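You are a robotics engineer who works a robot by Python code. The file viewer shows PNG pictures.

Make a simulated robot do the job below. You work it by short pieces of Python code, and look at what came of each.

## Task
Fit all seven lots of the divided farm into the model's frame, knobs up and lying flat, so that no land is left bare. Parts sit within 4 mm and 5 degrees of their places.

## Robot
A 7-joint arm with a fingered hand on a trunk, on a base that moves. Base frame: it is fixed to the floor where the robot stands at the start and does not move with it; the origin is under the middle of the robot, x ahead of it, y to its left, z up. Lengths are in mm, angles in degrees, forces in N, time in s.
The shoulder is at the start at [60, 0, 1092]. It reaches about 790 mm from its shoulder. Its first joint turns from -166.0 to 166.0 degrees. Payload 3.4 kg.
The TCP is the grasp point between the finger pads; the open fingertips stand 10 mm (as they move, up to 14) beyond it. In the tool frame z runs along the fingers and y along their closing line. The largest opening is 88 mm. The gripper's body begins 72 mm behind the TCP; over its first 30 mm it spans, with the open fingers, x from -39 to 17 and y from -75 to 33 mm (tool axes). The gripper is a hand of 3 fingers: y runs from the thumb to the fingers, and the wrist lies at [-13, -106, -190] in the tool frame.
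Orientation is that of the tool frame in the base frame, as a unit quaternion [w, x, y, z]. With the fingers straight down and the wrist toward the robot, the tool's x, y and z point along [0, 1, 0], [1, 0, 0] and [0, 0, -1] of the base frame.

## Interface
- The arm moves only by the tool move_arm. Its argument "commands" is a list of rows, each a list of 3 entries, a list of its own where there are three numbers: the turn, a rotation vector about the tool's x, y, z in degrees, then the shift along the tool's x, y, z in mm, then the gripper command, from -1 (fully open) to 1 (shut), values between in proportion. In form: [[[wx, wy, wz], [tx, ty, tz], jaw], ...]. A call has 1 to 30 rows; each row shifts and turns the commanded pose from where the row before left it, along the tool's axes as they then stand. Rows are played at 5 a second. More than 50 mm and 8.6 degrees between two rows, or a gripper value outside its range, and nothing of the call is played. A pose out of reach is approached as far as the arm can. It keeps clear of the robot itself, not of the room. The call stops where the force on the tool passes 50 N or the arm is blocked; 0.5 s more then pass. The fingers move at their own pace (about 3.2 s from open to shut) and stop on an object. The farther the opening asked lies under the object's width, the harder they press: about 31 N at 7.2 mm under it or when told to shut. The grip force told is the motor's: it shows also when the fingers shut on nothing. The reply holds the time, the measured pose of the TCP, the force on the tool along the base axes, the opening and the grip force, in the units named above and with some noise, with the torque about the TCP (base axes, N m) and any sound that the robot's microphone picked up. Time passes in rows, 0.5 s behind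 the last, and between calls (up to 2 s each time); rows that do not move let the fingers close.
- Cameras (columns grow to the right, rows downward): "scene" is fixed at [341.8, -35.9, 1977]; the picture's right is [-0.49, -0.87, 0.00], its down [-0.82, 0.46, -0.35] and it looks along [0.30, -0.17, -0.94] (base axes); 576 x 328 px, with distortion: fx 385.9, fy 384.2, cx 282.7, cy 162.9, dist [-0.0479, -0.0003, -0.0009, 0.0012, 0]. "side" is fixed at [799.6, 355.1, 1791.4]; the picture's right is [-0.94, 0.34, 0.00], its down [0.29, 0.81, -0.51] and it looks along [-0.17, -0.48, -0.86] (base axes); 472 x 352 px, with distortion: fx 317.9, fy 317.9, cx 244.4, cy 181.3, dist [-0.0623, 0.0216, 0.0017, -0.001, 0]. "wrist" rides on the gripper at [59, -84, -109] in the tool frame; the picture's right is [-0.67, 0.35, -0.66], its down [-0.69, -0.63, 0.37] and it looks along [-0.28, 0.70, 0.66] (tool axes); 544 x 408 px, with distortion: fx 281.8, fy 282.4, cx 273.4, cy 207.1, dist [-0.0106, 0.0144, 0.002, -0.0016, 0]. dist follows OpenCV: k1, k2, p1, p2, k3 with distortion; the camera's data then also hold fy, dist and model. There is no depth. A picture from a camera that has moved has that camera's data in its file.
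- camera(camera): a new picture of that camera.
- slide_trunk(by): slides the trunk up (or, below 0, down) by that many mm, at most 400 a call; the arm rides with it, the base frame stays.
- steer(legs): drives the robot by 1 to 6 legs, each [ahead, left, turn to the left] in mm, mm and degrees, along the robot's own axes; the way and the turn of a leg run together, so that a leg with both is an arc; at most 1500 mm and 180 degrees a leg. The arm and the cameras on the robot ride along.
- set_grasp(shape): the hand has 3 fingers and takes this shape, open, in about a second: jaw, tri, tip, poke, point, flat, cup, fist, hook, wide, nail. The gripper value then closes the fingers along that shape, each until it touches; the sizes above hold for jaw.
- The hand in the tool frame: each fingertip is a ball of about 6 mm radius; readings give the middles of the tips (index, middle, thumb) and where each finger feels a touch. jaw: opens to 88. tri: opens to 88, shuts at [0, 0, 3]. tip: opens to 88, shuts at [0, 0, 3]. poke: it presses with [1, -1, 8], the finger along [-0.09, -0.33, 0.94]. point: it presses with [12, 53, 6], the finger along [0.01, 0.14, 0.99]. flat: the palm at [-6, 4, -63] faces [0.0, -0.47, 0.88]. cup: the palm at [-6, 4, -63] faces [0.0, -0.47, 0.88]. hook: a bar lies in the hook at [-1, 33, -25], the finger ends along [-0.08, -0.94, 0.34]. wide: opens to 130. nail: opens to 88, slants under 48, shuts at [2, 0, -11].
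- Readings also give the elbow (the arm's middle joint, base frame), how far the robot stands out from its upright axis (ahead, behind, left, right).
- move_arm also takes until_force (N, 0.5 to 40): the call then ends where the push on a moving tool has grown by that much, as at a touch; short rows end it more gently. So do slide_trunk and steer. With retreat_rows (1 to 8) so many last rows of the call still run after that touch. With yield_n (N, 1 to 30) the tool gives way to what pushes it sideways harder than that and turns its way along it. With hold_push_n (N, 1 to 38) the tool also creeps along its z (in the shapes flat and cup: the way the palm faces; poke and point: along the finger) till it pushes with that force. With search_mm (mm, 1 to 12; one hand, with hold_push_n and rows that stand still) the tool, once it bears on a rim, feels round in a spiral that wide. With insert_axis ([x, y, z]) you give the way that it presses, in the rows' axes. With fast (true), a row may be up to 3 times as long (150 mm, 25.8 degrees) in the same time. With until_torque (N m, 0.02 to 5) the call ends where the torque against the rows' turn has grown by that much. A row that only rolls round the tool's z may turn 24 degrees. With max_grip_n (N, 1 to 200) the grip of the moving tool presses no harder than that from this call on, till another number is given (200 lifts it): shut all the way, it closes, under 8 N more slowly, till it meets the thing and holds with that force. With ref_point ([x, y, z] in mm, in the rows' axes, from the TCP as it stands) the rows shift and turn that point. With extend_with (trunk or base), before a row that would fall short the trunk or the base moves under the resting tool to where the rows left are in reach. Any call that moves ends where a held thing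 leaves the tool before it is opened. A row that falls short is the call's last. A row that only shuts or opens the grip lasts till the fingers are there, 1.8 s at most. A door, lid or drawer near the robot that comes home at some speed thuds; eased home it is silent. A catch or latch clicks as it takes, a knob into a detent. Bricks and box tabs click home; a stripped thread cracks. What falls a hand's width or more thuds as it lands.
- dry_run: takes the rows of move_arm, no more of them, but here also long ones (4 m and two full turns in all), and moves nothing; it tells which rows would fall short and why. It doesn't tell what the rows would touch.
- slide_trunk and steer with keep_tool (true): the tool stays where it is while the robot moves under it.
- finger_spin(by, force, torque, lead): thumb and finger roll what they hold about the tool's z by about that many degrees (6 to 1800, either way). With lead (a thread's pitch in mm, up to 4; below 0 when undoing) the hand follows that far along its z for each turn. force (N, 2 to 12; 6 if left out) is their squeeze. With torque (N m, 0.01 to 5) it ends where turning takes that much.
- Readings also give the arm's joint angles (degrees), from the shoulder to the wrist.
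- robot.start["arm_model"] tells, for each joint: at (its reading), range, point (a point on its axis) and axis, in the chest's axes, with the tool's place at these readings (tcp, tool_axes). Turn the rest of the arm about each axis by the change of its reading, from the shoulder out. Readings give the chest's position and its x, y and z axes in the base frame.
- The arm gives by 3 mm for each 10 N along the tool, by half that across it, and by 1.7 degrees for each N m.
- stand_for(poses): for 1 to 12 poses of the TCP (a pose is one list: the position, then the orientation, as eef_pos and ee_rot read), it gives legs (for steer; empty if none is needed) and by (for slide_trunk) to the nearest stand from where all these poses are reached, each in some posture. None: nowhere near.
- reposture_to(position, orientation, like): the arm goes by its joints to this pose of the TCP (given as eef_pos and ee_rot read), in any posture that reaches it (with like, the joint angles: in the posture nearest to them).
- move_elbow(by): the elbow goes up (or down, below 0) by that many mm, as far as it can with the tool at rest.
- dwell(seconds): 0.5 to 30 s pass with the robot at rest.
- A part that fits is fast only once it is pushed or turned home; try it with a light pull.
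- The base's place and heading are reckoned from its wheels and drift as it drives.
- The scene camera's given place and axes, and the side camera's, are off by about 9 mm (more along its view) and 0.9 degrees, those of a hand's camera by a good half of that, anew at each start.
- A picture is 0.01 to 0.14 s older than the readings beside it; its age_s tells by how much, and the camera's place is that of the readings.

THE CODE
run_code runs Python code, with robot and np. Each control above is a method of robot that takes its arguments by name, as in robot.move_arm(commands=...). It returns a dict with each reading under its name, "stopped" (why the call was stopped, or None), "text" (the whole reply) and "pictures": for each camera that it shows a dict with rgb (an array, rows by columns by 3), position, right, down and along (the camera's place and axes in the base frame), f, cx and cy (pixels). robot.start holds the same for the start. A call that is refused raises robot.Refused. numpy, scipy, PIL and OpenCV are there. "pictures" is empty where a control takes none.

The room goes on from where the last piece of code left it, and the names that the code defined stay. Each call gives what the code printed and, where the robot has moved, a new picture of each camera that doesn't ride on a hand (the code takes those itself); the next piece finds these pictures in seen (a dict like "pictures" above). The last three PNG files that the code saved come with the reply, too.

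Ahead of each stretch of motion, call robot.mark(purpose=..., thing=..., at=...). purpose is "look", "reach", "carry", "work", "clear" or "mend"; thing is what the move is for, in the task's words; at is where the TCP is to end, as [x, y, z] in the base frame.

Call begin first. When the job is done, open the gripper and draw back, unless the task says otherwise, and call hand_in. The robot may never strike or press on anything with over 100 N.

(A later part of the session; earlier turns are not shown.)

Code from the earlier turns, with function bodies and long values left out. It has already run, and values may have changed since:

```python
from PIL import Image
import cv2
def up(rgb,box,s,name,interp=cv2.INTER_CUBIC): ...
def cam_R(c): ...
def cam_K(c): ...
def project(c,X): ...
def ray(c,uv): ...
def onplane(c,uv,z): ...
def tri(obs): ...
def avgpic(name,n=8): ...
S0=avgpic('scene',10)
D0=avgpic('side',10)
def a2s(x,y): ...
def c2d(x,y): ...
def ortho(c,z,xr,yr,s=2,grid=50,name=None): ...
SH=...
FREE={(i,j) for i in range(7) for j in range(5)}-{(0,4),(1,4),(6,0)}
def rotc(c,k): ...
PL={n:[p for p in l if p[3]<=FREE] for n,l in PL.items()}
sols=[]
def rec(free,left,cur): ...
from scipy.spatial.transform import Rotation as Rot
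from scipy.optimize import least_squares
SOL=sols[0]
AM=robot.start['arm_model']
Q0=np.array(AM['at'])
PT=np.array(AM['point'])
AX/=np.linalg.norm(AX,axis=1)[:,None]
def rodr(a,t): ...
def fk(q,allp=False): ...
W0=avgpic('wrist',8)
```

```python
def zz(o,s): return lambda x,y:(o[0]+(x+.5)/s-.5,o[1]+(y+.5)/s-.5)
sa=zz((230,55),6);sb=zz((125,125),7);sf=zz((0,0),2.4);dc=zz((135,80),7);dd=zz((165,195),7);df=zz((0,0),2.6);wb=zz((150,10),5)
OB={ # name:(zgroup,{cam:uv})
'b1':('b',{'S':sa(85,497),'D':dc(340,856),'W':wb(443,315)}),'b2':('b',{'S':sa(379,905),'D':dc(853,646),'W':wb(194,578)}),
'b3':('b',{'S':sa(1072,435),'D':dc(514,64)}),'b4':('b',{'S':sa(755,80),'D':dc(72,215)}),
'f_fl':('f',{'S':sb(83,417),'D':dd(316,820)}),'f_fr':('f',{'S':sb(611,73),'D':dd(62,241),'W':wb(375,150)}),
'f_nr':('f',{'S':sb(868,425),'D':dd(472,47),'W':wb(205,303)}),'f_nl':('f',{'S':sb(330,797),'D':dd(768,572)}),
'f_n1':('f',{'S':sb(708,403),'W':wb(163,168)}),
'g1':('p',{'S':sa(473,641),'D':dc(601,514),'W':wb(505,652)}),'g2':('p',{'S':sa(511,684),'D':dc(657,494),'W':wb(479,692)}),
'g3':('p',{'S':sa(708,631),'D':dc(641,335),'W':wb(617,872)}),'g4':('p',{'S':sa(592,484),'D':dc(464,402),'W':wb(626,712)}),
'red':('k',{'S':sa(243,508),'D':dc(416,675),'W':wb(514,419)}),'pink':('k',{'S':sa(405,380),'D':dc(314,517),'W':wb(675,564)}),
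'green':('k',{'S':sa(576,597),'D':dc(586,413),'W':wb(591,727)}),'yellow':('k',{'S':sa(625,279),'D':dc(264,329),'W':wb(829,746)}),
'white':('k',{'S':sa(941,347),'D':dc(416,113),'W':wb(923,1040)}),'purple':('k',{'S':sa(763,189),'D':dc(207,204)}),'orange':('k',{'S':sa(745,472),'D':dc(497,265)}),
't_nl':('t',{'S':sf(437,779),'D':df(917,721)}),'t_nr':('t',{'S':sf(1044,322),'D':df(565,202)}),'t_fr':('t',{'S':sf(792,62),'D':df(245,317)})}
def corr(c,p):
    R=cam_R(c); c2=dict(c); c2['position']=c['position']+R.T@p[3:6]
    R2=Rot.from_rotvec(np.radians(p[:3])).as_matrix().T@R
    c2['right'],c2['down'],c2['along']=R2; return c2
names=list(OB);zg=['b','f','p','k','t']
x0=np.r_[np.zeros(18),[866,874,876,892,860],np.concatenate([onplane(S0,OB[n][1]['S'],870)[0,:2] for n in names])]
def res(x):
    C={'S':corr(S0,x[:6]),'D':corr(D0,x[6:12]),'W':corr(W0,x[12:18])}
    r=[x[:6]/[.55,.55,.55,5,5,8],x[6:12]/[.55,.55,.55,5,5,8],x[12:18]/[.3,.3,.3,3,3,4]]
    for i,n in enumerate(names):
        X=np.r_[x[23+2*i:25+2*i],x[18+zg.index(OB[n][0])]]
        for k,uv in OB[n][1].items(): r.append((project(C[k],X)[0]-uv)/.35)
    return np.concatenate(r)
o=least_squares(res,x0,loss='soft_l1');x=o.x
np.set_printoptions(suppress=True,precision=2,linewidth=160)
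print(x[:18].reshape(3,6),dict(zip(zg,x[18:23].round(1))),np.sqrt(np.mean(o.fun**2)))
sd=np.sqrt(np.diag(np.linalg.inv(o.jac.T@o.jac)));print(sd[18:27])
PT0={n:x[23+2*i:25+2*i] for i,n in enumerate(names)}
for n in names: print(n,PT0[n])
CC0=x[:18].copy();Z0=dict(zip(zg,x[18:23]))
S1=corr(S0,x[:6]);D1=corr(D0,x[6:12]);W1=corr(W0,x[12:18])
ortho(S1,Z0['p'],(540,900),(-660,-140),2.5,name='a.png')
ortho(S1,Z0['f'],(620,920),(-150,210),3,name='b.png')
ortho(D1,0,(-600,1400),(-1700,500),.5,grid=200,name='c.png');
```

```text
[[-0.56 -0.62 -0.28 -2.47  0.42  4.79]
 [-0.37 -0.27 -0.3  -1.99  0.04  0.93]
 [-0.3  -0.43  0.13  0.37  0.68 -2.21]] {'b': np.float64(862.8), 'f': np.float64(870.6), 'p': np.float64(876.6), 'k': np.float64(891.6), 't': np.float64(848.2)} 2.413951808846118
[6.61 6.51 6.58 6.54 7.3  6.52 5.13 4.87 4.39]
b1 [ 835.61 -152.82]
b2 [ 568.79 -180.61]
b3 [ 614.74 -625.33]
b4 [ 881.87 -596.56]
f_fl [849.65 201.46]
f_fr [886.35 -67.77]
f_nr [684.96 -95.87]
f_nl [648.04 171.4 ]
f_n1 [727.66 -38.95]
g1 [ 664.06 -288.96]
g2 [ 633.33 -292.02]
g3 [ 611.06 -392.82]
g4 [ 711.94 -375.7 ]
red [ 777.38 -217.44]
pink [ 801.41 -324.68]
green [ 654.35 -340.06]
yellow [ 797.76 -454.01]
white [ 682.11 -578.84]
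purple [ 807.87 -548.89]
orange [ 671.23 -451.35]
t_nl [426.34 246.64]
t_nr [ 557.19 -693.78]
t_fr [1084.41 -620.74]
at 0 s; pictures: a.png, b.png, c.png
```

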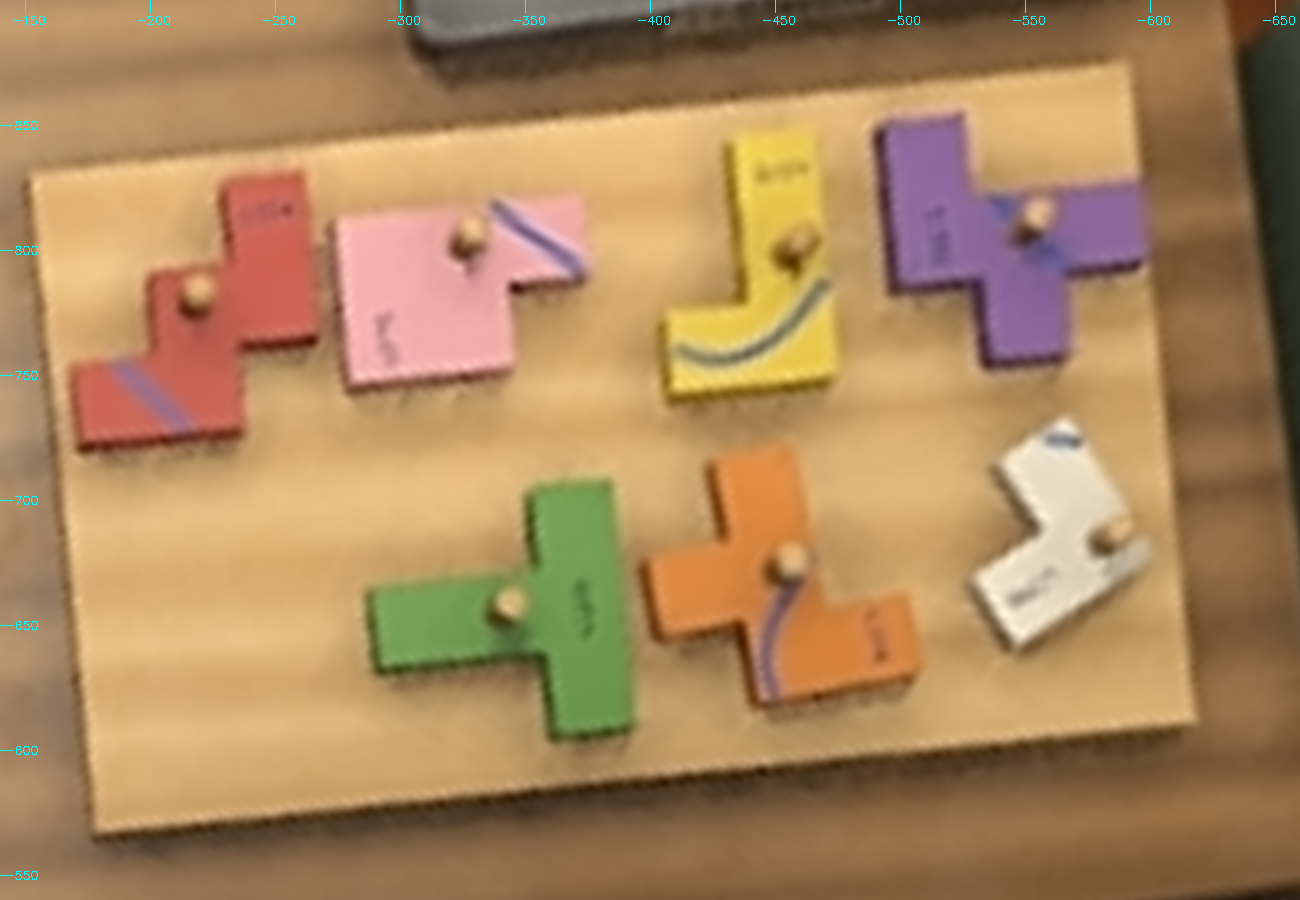

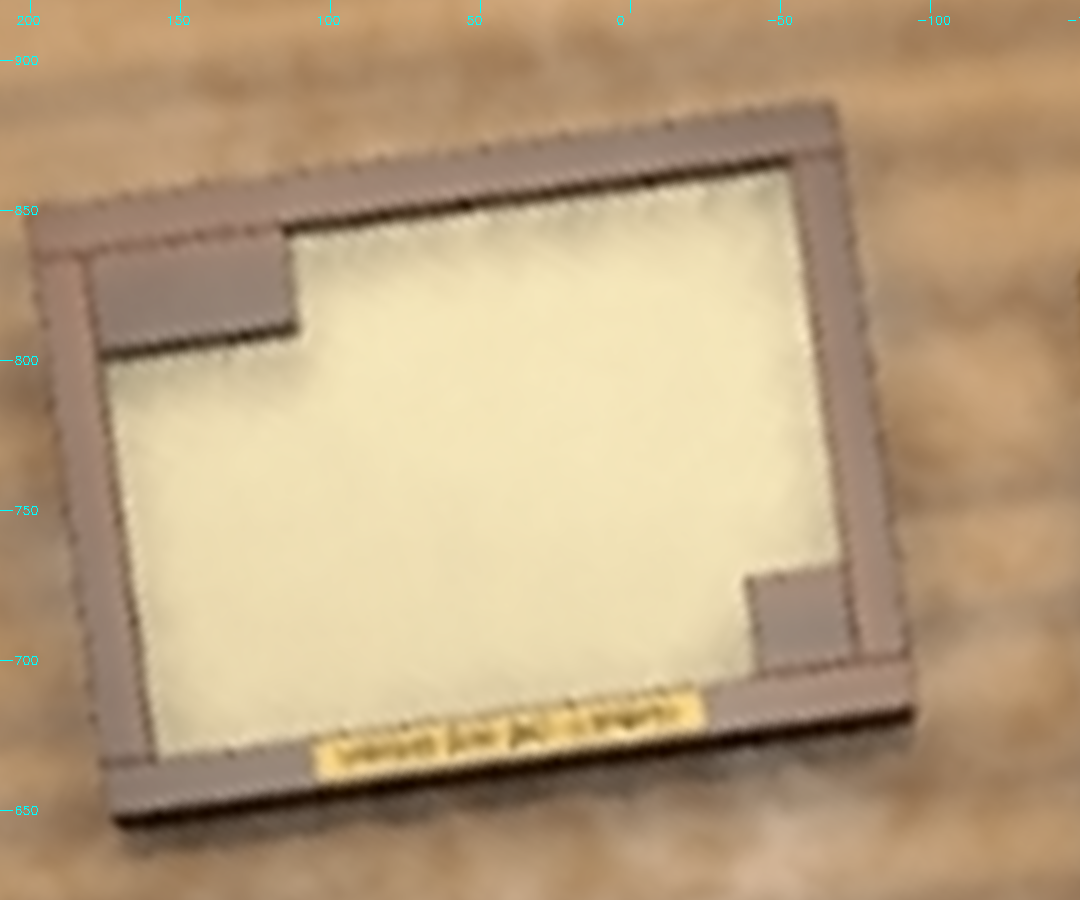

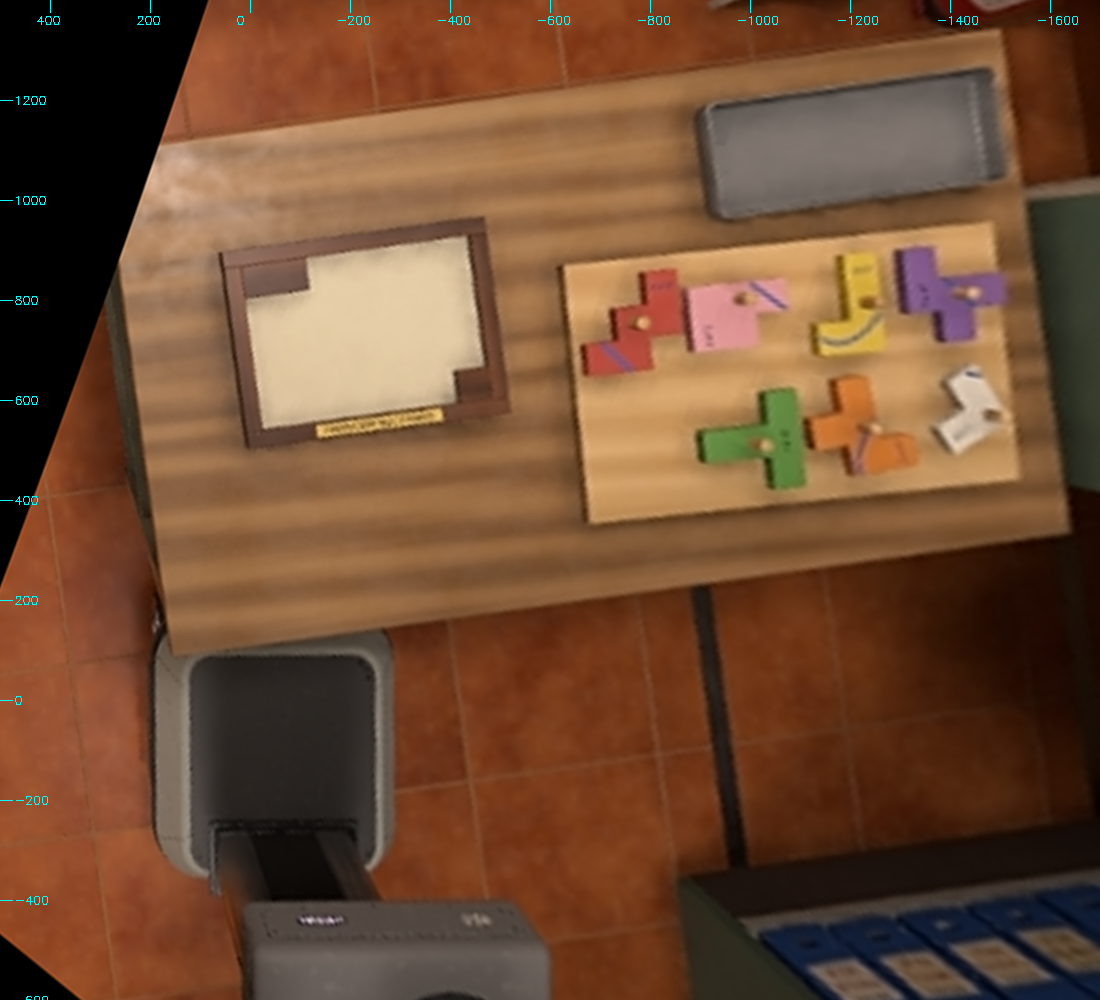

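```python
TH=7.85;U=np.array([np.cos(np.radians(TH)),np.sin(np.radians(TH))]);V=np.array([-U[1],U[0]])
def uv_(p): return np.array([np.dot(p[:2],U),np.dot(p[:2],V)])
wf=zz((0,0),2.4)
for p in [(0,497),(200,612),(445,748),(440,760),(470,745)]:
    X=onplane(W1,wf(*p),0)[0];print('floor W',p,uv_(X))
for p in [(545,745),(900,478),(945,428),(700,626)]:
    X=onplane(S1,sf(*p),0)[0];print('floor S',p,uv_(X))
for p in [(0,68),(400,365),(740,635)]:
    X=onplane(W1,wf(*p),853)[0];print('top W',p,uv_(X))
for p in [(1030,296),(882,150)]:
    X=onplane(S1,sf(*p),853)[0];print('cab S',p,uv_(X))
for p in [(535,205),(358,268)]:
    X=onplane(D1,df(*p),853)[0];print('cab D',p,uv_(X))
g=(np.clip(W0['rgb'],0,255)/255)**.55*255
up(g,(0,60,340,408),3.2,'a.png')
g=(np.clip(S0['rgb'],0,255)/255)**.55*255
up(g,(160,110,460,328),4,'b.png')
for n in SH: print(n,uv_(PT0[n]))
for n in ('f_fl','f_fr','f_nr','f_nl'): print(n,uv_(PT0[n]))
```

```text
floor W (0, 497) [500.28  52.  ]
floor W (200, 612) [ 490.15 -253.72]
floor W (445, 748) [ 485.72 -734.98]
floor W (440, 760) [ 463.02 -736.31]
floor W (470, 745) [ 512.27 -778.57]
floor S (545, 745) [471.66 175.27]
floor S (900, 478) [ 467.52 -759.68]
floor S (945, 428) [ 494.43 -916.52]
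floor S (700, 626) [ 475.05 -216.76]
top W (0, 68) [451.83  15.02]
top W (400, 365) [ 457.73 -257.09]
top W (740, 635) [ 451.13 -645.22]
cab S (1030, 296) [ 496.09 -772.28]
cab S (882, 150) [ 789.71 -764.55]
cab D (535, 205) [ 504.62 -775.02]
cab D (358, 268) [ 805.88 -774.9 ]
red [ 740.4  -321.57]
pink [ 749.56 -431.1 ]
yellow [ 728.28 -558.71]
purple [ 725.33 -654.09]
green [ 601.78 -426.24]
orange [ 603.29 -538.8 ]
white [ 596.66 -666.58]
f_fl [869.2   83.53]
f_fr [ 868.79 -188.19]
f_nr [ 665.45 -188.52]
f_nl [665.37  81.29]
at 0 s; pictures: a.png, b.png
```

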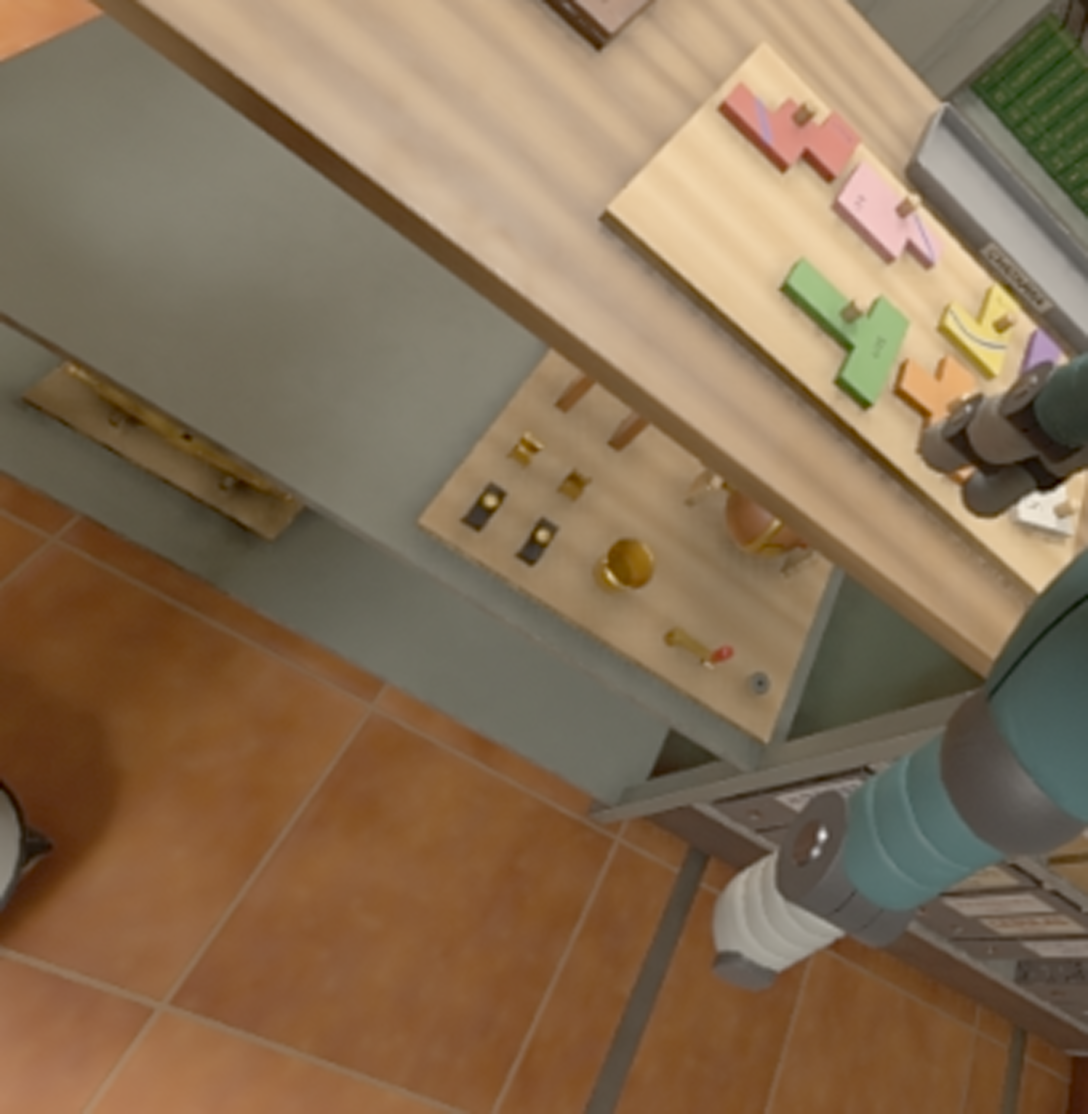

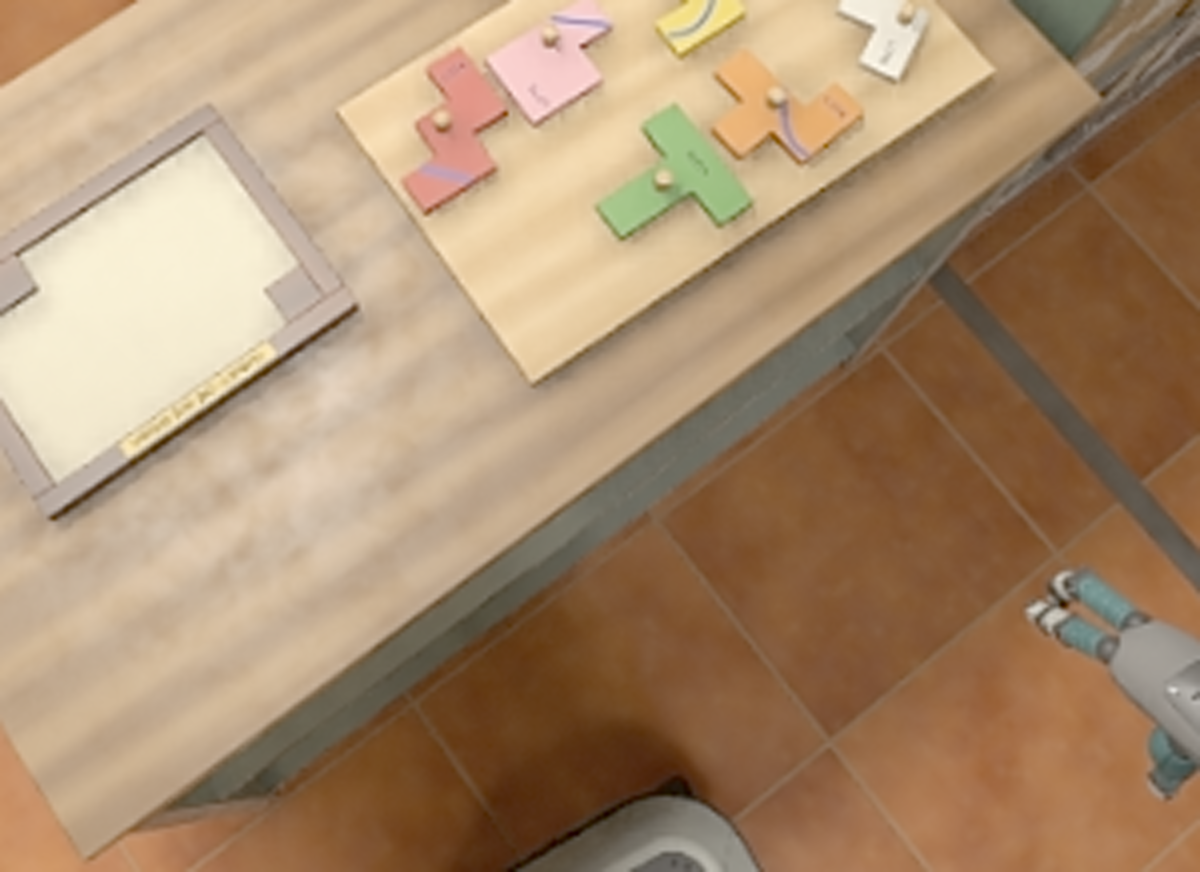

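```python
# object 2D frames: local a (col, to the right), b (row, ahead). world = o + a*(-Vθ) + b*(Uθ)
def basis(th):
    t=np.radians(th);return np.array([[np.sin(t),np.cos(t)],[-np.cos(t),np.sin(t)]])
def l2w(pose,ab): return np.asarray(pose[:2])+np.asarray(ab,float)@basis(pose[2]).T
def w2l(pose,xy): return (np.asarray(xy,float)-pose[:2])@basis(pose[2])
def oa(px,py): return np.array([900-py/2.5,-140-px/2.5])
CELL=33.6
cor={'red':[((0,0),(79,443)),((2,0),(243,428)),((3,3),(303,172)),((2,3),(224,179))],
'pink':[((0,0),(350,384)),((0,2),(336,218)),((3,2),(583,196)),((2,0),(513,369))],
'yellow':[((0,0),(673,392)),((2,0),(838,376)),((2,3),(814,128)),((1,3),(733,135))],
'purple':[((0,3),(882,121)),((1,3),(963,113)),((3,1),(1146,262)),((1,0),(987,360))],
'green':[((0,1),(379,667)),((2,3),(531,486)),((3,3),(611,478)),((3,0),(635,725))],
'orange':[((0,1),(657,634)),((1,3),(714,459)),((3,0),(920,671)),((1,0),(755,700))],
'white':[((0,0),(1016,648)),((0,1),(973,579)),((2,2),(1063,417)),((2,0),(1153,556))]}
POSE0={}
for n,l in cor.items():
    A=np.array([a for a,b in l])*CELL;B=np.array([oa(*b) for a,b in l])
    o=least_squares(lambda p:(l2w(p,A)-B).ravel(),[*B[0],5]);POSE0[n]=o.x
FR0=np.r_[(PT0['f_fl']+PT0['f_fr']+PT0['f_nl']+PT0['f_nr'])/4-basis(TH)@(np.array([3.5,2.5])*CELL),TH]
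def target_pose(n,fr,cell): 
    k,dx,dy,_=SOL[n];return np.r_[l2w(fr,np.array([dx,dy])*cell),fr[2]+90*k]
def wrap(a): return (a+180)%360-180
KN0={n:w2l(POSE0[n],PT0[n]) for n in SH}
for n in SH:
    tp=target_pose(n,FR0,CELL)
    print(n,POSE0[n],'knob',KN0[n]/CELL,'com',(np.mean(SH[n],0)+.5),'tgt uv',uv_(l2w(tp,KN0[n])),'turn',round(wrap(tp[2]-POSE0[n][2]),1))
def Ryaw(y):
    t=np.radians(y);return np.array([[-np.sin(t),np.cos(t),0],[np.cos(t),np.sin(t),0],[0,0,-1]])
def wd(p,yaw,sv,su=205):
    w=np.r_[p,0]+Ryaw(yaw)@[-13,-106,-190];return np.linalg.norm(uv_(w)-[su,sv])
for n in SH:
    tp=target_pose(n,FR0,CELL);tk=l2w(tp,KN0[n]);d=wrap(tp[2]-POSE0[n][2])
    if n=='yellow': d%=360
    out=[]
    for sv in (-150,-200,-250,-300,-350,-400):
        b=min((max(wd(PT0[n],y,sv),wd(tk,y+d,sv)),y) for y in range(-170,100,5));out.append((sv,int(b[0]),b[1]))
    print(n,out)
```

```text
red [ 722.4  -170.79    5.08] knob [1.53 1.51] com [1.7 1.3] tgt uv [801.04 -53.9 ] turn 2.8
pink [ 746.2  -279.25    4.95] knob [1.49 1.52] com [1.3 1.1] tgt uv [ 801.18 -154.46] turn -87.1
yellow [ 742.78 -408.72    5.39] knob [1.5 1.5] com [1.25 1.25] tgt uv [767.12  47.68] turn -177.5
purple [ 751.84 -501.63    5.5 ] knob [1.56 1.52] com [1.3 1.5] tgt uv [ 735.62 -119.34] turn 92.3
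green [ 599.56 -294.2     5.38] knob [1.51 1.5 ] com [1.9 1.5] tgt uv [733.22  14.37] turn -87.5
orange [ 613.19 -409.11   10.05] knob [1.54 1.48] com [1.5 1.3] tgt uv [734.93 -53.59] turn 87.8
white [ 640.41 -546.49   33.64] knob [1.49 0.5 ] com [1.17 0.83] tgt uv [834.41 -19.74] turn 154.2
red [(-150, 497, 5), (-200, 506, 10), (-250, 520, 15), (-300, 538, 20), (-350, 558, 25), (-400, 582, 30)]
pink [(-150, 555, 25), (-200, 547, 35), (-250, 542, 50), (-300, 538, 60), (-350, 544, 70), (-400, 551, 85)]
yellow [(-150, 590, -80), (-200, 582, -90), (-250, 580, -100), (-300, 583, -110), (-350, 594, -120), (-400, 612, -140)]
purple [(-150, 617, -45), (-200, 583, -40), (-250, 552, -35), (-300, 522, -35), (-350, 496, -35), (-400, 494, -55)]
green [(-150, 493, 55), (-200, 493, 75), (-250, 493, 95), (-300, 519, 95), (-350, 549, 95), (-400, 582, 95)]
orange [(-150, 450, -50), (-200, 443, -70), (-250, 458, -65), (-300, 477, -60), (-350, 500, -60), (-400, 526, -55)]
white [(-150, 574, -95), (-200, 564, -110), (-250, 564, -125), (-300, 582, -130), (-350, 604, -125), (-400, 628, -120)]
at 0 s; pictures: none, as the robot has not moved
```

```python
LAST=[robot.start];PICS=[];STAND=[0]
def show(r):
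    LAST[0]=r
    R=q2R(r['ee_rot'])
    print('t',r['time'],'pos',r['eef_pos'],'yaw %.2f tilt'%yaw_of(R),np.degrees(R[:2,2]).round(2),'F',r['contact_force'],'M',r['moment'],'w',r['width'],'g',r['gripper_force'],'stop',r['stopped'])
    print('  q',r['joint angles'],'tips',r['fingertips'],'base',r['robot x, y, heading'],'chest z',r['chest position'][2])
    ex={k:v for k,v in r.items() if k not in robot.start}
    if ex: print('  ',ex)
    return r
def q2R(q): return Rot.from_quat([q[1],q[2],q[3],q[0]]).as_matrix()
def yaw_of(R): return np.degrees(np.arctan2(R[1,1]-R[0,0],R[0,1]+R[1,0]))
def snap(tag,n=5,held=None):
    c=avgpic('wrist',n);c.update(tag=tag,stand=STAND[0],held=held,rd={k:v for k,v in LAST[0].items() if k!='pictures'},id=len(PICS));PICS.append(c);return c
W0.update(tag='start',stand=0,held=None,rd={k:v for k,v in robot.start.items() if k!='pictures'},id=0);PICS.append(W0)
bx,by,bh=robot.start['robot x, y, heading']
goal=143*U-300*V;dth=TH-bh;t=np.radians(bh+dth/2);d=goal-[bx,by]
leg=[float(d@[np.cos(t),np.sin(t)]),float(d@[-np.sin(t),np.cos(t)]),float(dth)];print(leg)
e=goal+227*U-308*V
robot.mark(purpose='reach',thing='the lots on the board',at=[float(e[0]),float(e[1]),1175])
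r=show(robot.steer(legs=[leg]));print(r['text']);STAND[0]=1
print(uv_(r['robot x, y, heading']),uv_(r['chest position']))
c=snap('stand1');up(c['rgb'],(0,0,544,408),2.4,'a.png')
```

```text
[164.11333068596144, -290.9948860391291, 7.6499999999999995]
t 2.3 pos [446.2, -551.1, 1176.4] yaw 7.87 tilt [ 0.09 -0.08] F [-0.1, -0.1, 1.0] M [-0.02, -0.01, 0.03] w 87.9 g 0.1 stop None
  q [5.1, -13.1, -64.8, 98.8, 23.7, 74.8, -74.6] tips [[6.0, 49.3, 1.9], [-9.3, 49.6, 2.9], [0.5, -49.8, 0.7]] base [182.0, -282.5, 7.5] chest z 1090.7
time: 2.3
eef_pos: [446.2, -551.1, 1176.4]
ee_rot: [0.001, 0.657, 0.754, 0.0]
contact_force: [-0.1, -0.1, 1.0]
moment: [-0.02, -0.01, 0.03]
width: 87.9
gripper_force: 0.1
shape: jaw
fingertips: [[6.0, 49.3, 1.9], [-9.3, 49.6, 2.9], [0.5, -49.8, 0.7]]
joint angles: [5.1, -13.1, -64.8, 98.8, 23.7, 74.8, -74.6]
elbow: [197.5, -299.8, 1347.8]
trunk travel left (down, up): [-565.0, 25.0]
robot x, y, heading: [182.0, -282.5, 7.5]
stands out: [288.0, 253.0, 273.0, 363.0]
chest position: [180.9, -279.3, 1090.7]
chest axes: [[0.9905, 0.1378, 0.0011], [-0.1378, 0.9905, -0.0005], [-0.0011, 0.0004, 1.0]]
[ 141.71 -304.71] [ 141.06 -301.39]
at 2 s; pictures: scene, side, a.png
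```

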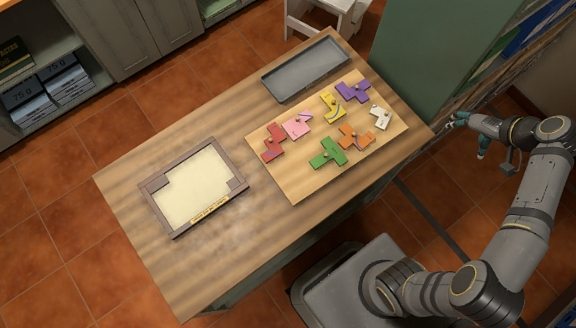

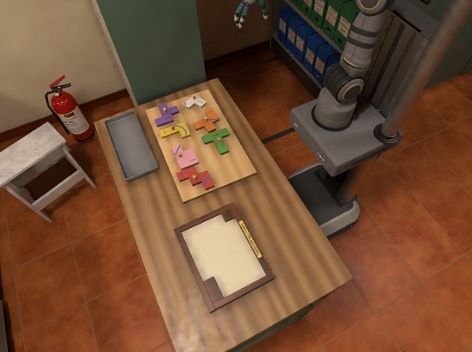

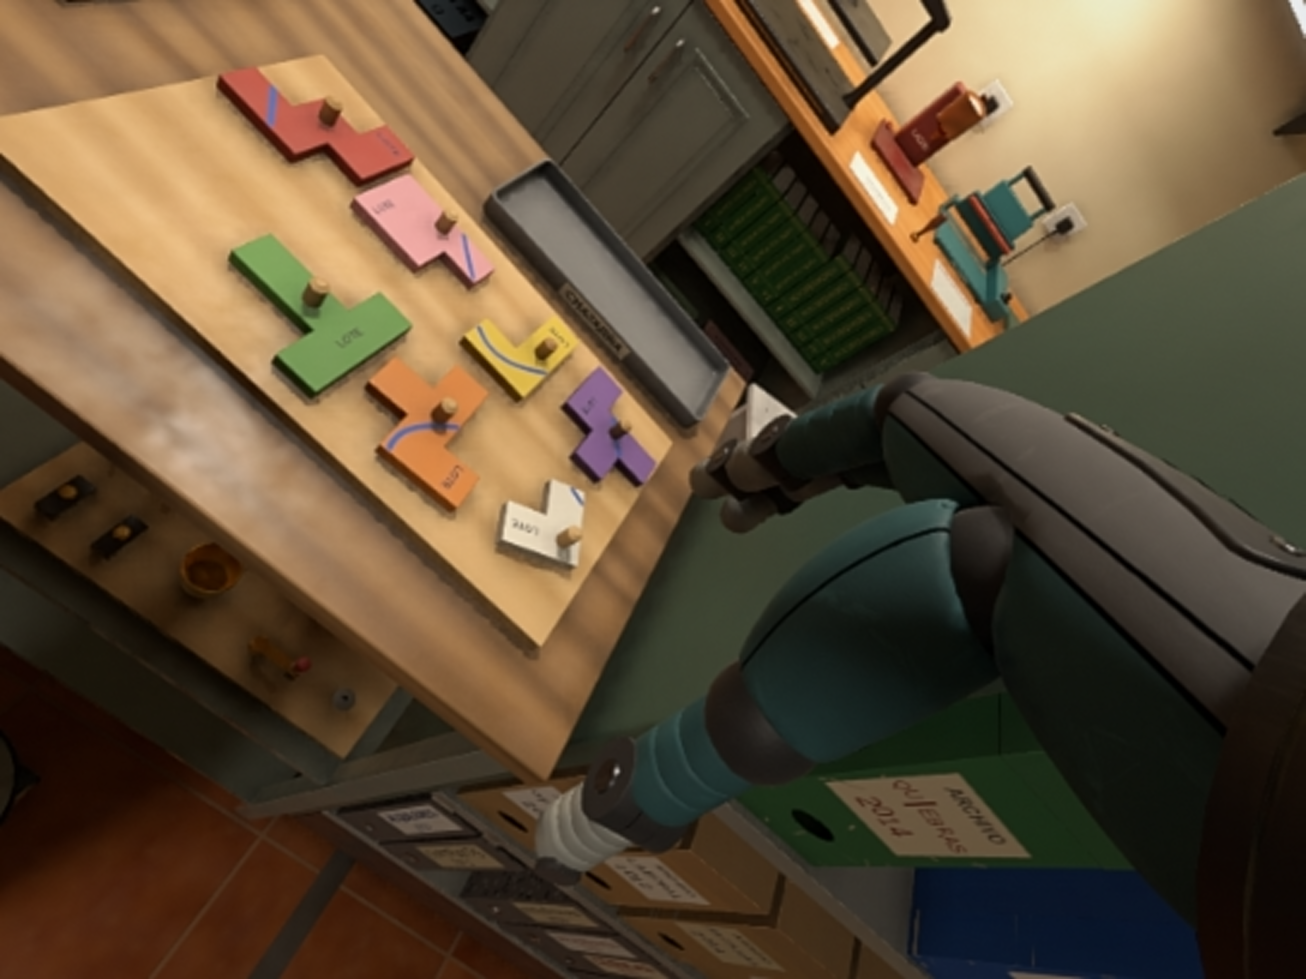

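```python
from scipy.interpolate import PchipInterpolator
CMD={'p':np.array(LAST[0]['eef_pos'],float),'R':q2R(LAST[0]['ee_rot']),'jaw':-1.}
def resync():
    CMD['p']=np.array(LAST[0]['eef_pos'],float);CMD['R']=q2R(LAST[0]['ee_rot'])
def jaw_for(w): return float(1-2*w/88)
def plan(wps,R1,jaw=None,step=38,dstep=7.5,nmin=1,start=None,rot_span=(0,1),jaw_span=(0,1),turn=None,ease=True,blend=40):
    st=start or CMD;p0,R0,j0=st['p'],st['R'],st['jaw'];j1=j0 if jaw is None else jaw
    pts=[p0]+[np.array(w,float) for w in wps];dense=[p0]
    for i in range(1,len(pts)-1):
        a,b,c=pts[i-1:i+2];la,lc=np.linalg.norm(a-b),np.linalg.norm(c-b)
        A=b+(a-b)*min(blend/la,.5);C=b+(c-b)*min(1.5*blend/lc,.5)
        dense+=[(1-t)**2*A+2*t*(1-t)*b+t*t*C for t in np.linspace(0,1,15)]
    dense=np.array(dense+[pts[-1]]);s=np.r_[0,np.cumsum(np.linalg.norm(np.diff(dense,axis=0),axis=1)+1e-9)]
    y0=yaw_of(R0);dy=wrap(yaw_of(R1)-y0)
    if turn is not None and abs(dy)>90 and np.sign(dy)!=turn: dy+=360*turn
    Rz=lambda a:Rot.from_euler('z',a,degrees=True).as_matrix()
    rest=Rot.from_matrix((Rz(dy)@R0).T@R1).as_rotvec()
    f=np.linspace(0,1,401);ramp=lambda f,sp:np.clip((f-sp[0])/(sp[1]-sp[0]),0,1)
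    ang=np.hypot(dy,np.degrees(np.linalg.norm(rest)))
    cost=np.r_[0,np.cumsum(np.maximum(np.maximum(np.diff(f)*s[-1]/step,np.diff(ramp(f,rot_span))*ang/dstep),1e-9))]
    n=max(nmin,int(np.ceil(cost[-1]))+(1 if ease and cost[-1]>1 else 0))
    w=np.ones(n)
    if ease and n>2: w[0]=w[-1]=.5
    fs=np.interp(np.cumsum(w)/w.sum()*cost[-1],cost,f)
    rows=[];p,R=p0,R0
    for ff in fs:
        pn=np.array([np.interp(ff*s[-1],s,dense[:,k]) for k in range(3)]);g=ramp(ff,rot_span)
        Rn=Rz(dy*g)@R0@Rot.from_rotvec(rest*g).as_matrix()
        rows.append([np.degrees(Rot.from_matrix(R.T@Rn).as_rotvec()).tolist(),(R.T@(pn-p)).tolist(),float(j0+(j1-j0)*ramp(ff,jaw_span))]);p,R=pn,Rn
    return rows,{'p':p,'R':R,'jaw':j1}
def run(rows,end,**kw):
    for i in range(0,len(rows),30):
        r=robot.move_arm(commands=rows[i:i+30],**kw)
        if r['stopped']: break
    show(r);CMD.update(end)
    print('  err',(np.array(r['eef_pos'])-end['p']).round(2),'rot',np.degrees(Rot.from_matrix(q2R(r['ee_rot'])@end['R'].T).as_rotvec()).round(2),'rows',len(rows))
    if r['stopped']: resync();print(r['text'])
    return r
def go(wps,R1,jaw=None,mv={},**kw):
    rows,end=plan(wps,R1,jaw,**kw);return run(rows,end,**mv)
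def dry(seq):
    st=dict(CMD);rows=[]
    for p,y in seq:
        rr,st=plan([p],Ryaw(y),start=st,step=150,dstep=25,ease=False);rows+=rr
    print(len(rows),robot.dry_run(commands=rows)['text'])
tk=l2w(target_pose('green',FR0,CELL),KN0['green'])
dry([(np.r_[PT0['green'],950],85),(np.r_[PT0['green'],885],85),(np.r_[PT0['green'],940],85),(np.r_[tk,930],-2.5),(np.r_[tk,880],-2.5)])
up(PICS[-1]['rgb'],(80,20,290,250),5,'a.png')
```

```text
11 every row is in reach
fingertips at the last pose, as now bent (base frame): [[774.0, 117.0, 878.0], [774.0, 103.0, 877.0], [675.0, 117.0, 879.0]]
at 2 s; pictures: scene, side, a.png
```

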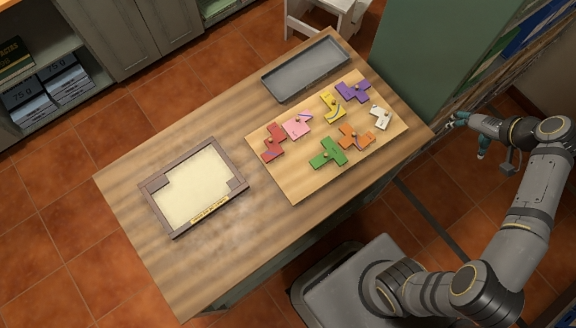

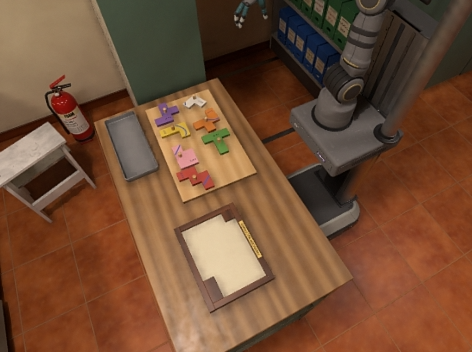

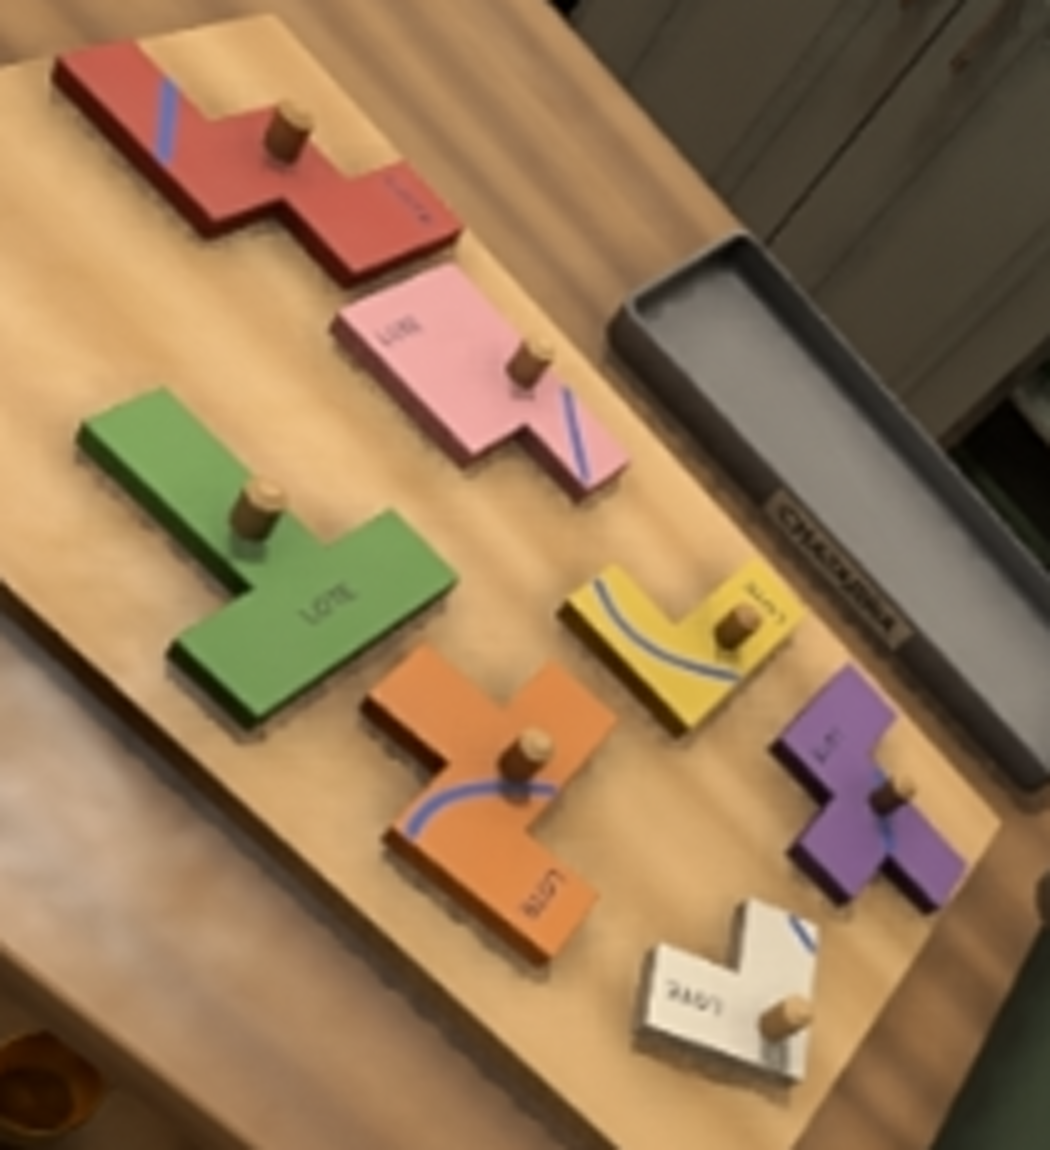

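```python
pg=np.r_[PT0['green'],940]
robot.mark(purpose='reach',thing='green lot',at=[float(pg[0]),float(pg[1]),885])
mid=CMD['p']+(pg-CMD['p'])*.6+[0,0,5]
go([mid],Ryaw(45),jaw=jaw_for(42),ease=True)
c=snap('mid');up(c['rgb'],(0,0,544,408),2.4,'a.png')
go([pg],Ryaw(85))
c=snap('green_pre');up(c['rgb'],(0,0,544,408),2.4,'b.png')
```

```text
t 5.0 pos [572.4, -425.0, 1040.2] yaw 44.97 tilt [-0.02  0.26] F [0.7, -0.1, 0.1] M [0.0, 0.01, -0.01] w 41.2 g 0.1 stop None
  q [-5.8, 14.1, -61.3, 110.7, 52.4, 73.7, -112.8] tips [[4.7, 27.1, 3.7], [-8.9, 26.7, 2.7], [-0.1, -27.8, 1.7]] base [181.9, -282.3, 7.5] chest z 1091.1
   {"joints allow a turn about the tool's z of": [240.0, -90.0]}
  err [ 1.31 -0.53  0.64] rot [ 0.26  0.02 -0.03] rows 7
t 7.0 pos [654.8, -339.2, 938.5] yaw 85.07 tilt [0. 0.] F [0.2, 0.0, -0.1] M [-0.04, -0.02, -0.02] w 41.6 g 0.2 stop None
  q [0.8, 43.4, -41.1, 89.6, 60.2, 84.9, -137.0] tips [[4.7, 27.1, 3.7], [-8.9, 26.7, 2.7], [-0.1, -27.8, 1.7]] base [181.9, -282.3, 7.5] chest z 1092.0
   {"joints allow a turn about the tool's z of": [290.0, -110.0]}
  err [ 0.45  0.86 -1.5 ] rot [-0.   -0.    0.07] rows 7
at 7 s; pictures: scene, side, a.png, b.png
```

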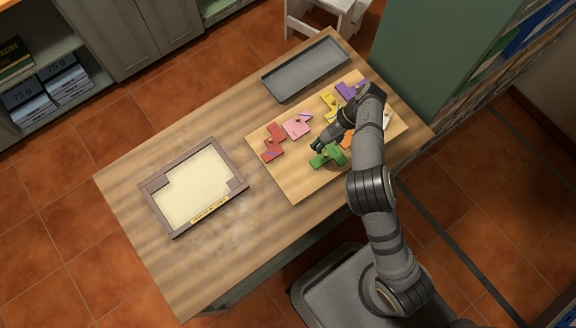

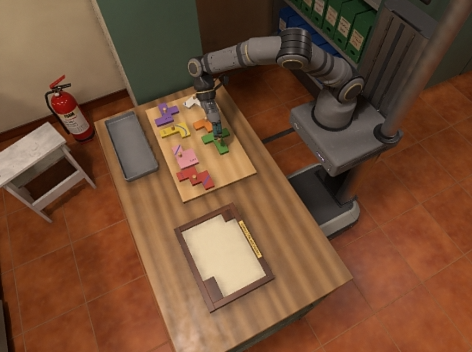

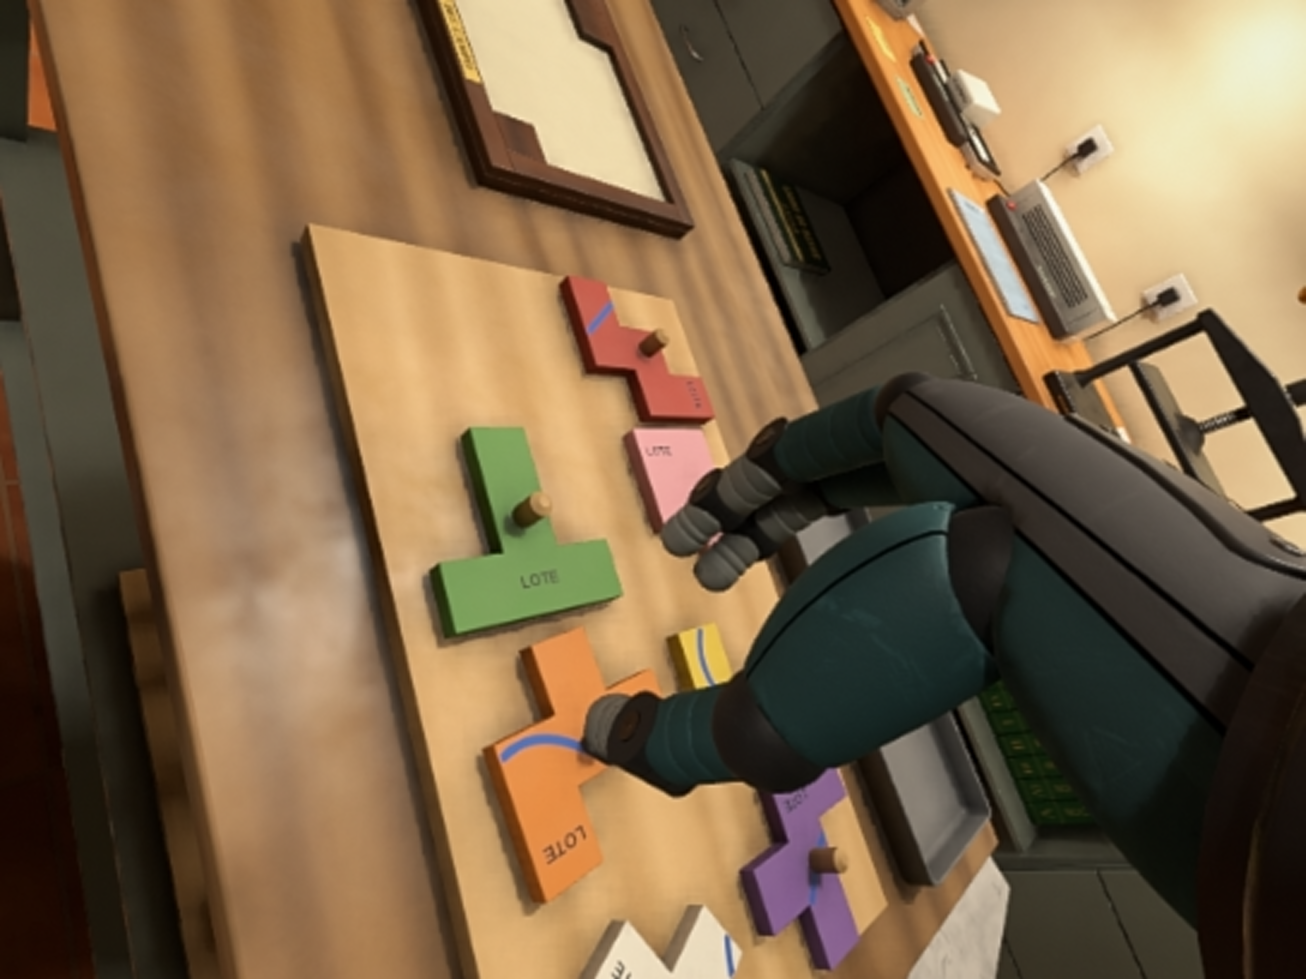

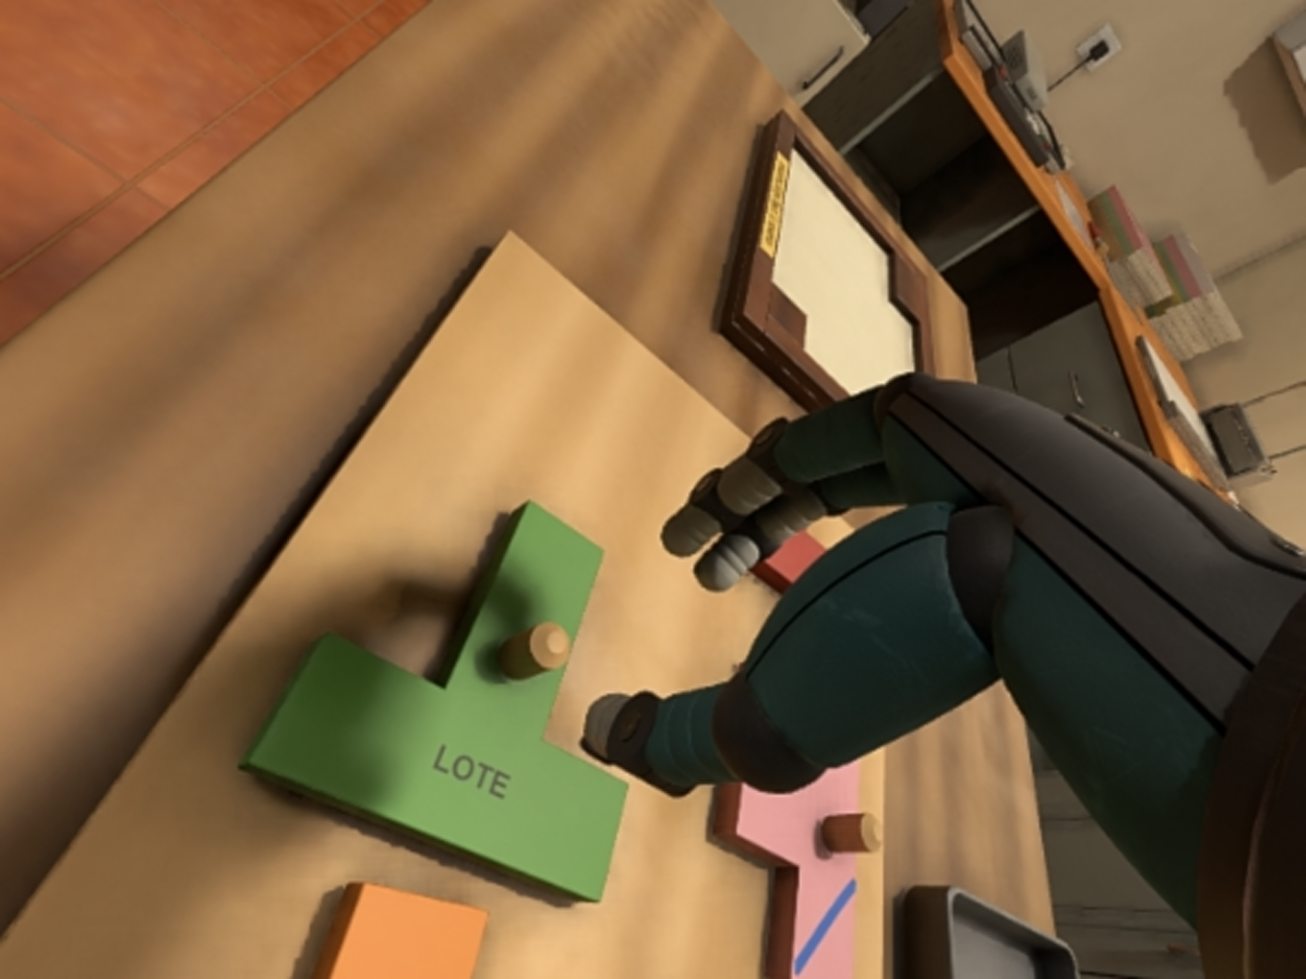

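```python
for c in PICS:
    R=q2R(c['rd']['ee_rot']);print(c['tag'],R.T@(c['position']-c['rd']['eef_pos']),np.degrees(Rot.from_matrix(R.T@cam_R(c).T).as_rotvec()))
print(LAST[0]['pictures'].keys())
for k,v in LAST[0]['pictures'].items(): print(k,v['position'],v['along'].tolist())
print(PICS[-1]['position'],PICS[-1]['along'].tolist())
r=robot.camera(camera='wrist');print(r['pictures']['wrist']['position'],r['pictures']['wrist']['along'].tolist())
for c in PICS:
    rd=c['rd'];p,R=fk(np.array(rd['joint angles']));A=np.array(rd['chest axes']).T;p=A@p+rd['chest position'];R=A@R
    print('fk',p-rd['eef_pos'],R.T@(c['position']-p),np.degrees(Rot.from_matrix(R.T@cam_R(c).T).as_rotvec()))
up(PICS[-1]['rgb'],(90,195,330,400),5,'a.png')
up(PICS[-1]['rgb'],(280,35,410,185),7,'b.png')
```

```text
start [  59.6  -84.6 -109.9] [-41.52  46.93 130.77]
stand1 [  59.68  -83.05 -109.7 ] [-41.45  46.99 130.77]
mid [  59.16  -83.72 -108.15] [-41.67  47.06 130.79]
green_pre [  59.24  -83.6  -111.5 ] [-41.35  46.9  130.99]
dict_keys([])
[ 588.6 -417.4 1050. ] [0.342, 0.6668, -0.6622]
[ 588.6 -417.4 1050. ] [0.342, 0.6668, -0.6622]
fk [ 0.76 -0.56  0.9 ] [  60.21  -85.19 -109.1 ] [-41.5   46.86 130.85]
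fk [ 1.54 -1.64 -1.16] [  61.67  -84.25 -110.84] [-41.52  46.98 130.85]
fk [ 0.22  1.09 -0.5 ] [  58.63  -84.64 -108.6 ] [-41.73  47.01 130.73]
fk [-0.31  0.33  1.23] [  59.28  -83.75 -110.18] [-41.53  46.67 130.84]
at 7 s; pictures: a.png, b.png
```

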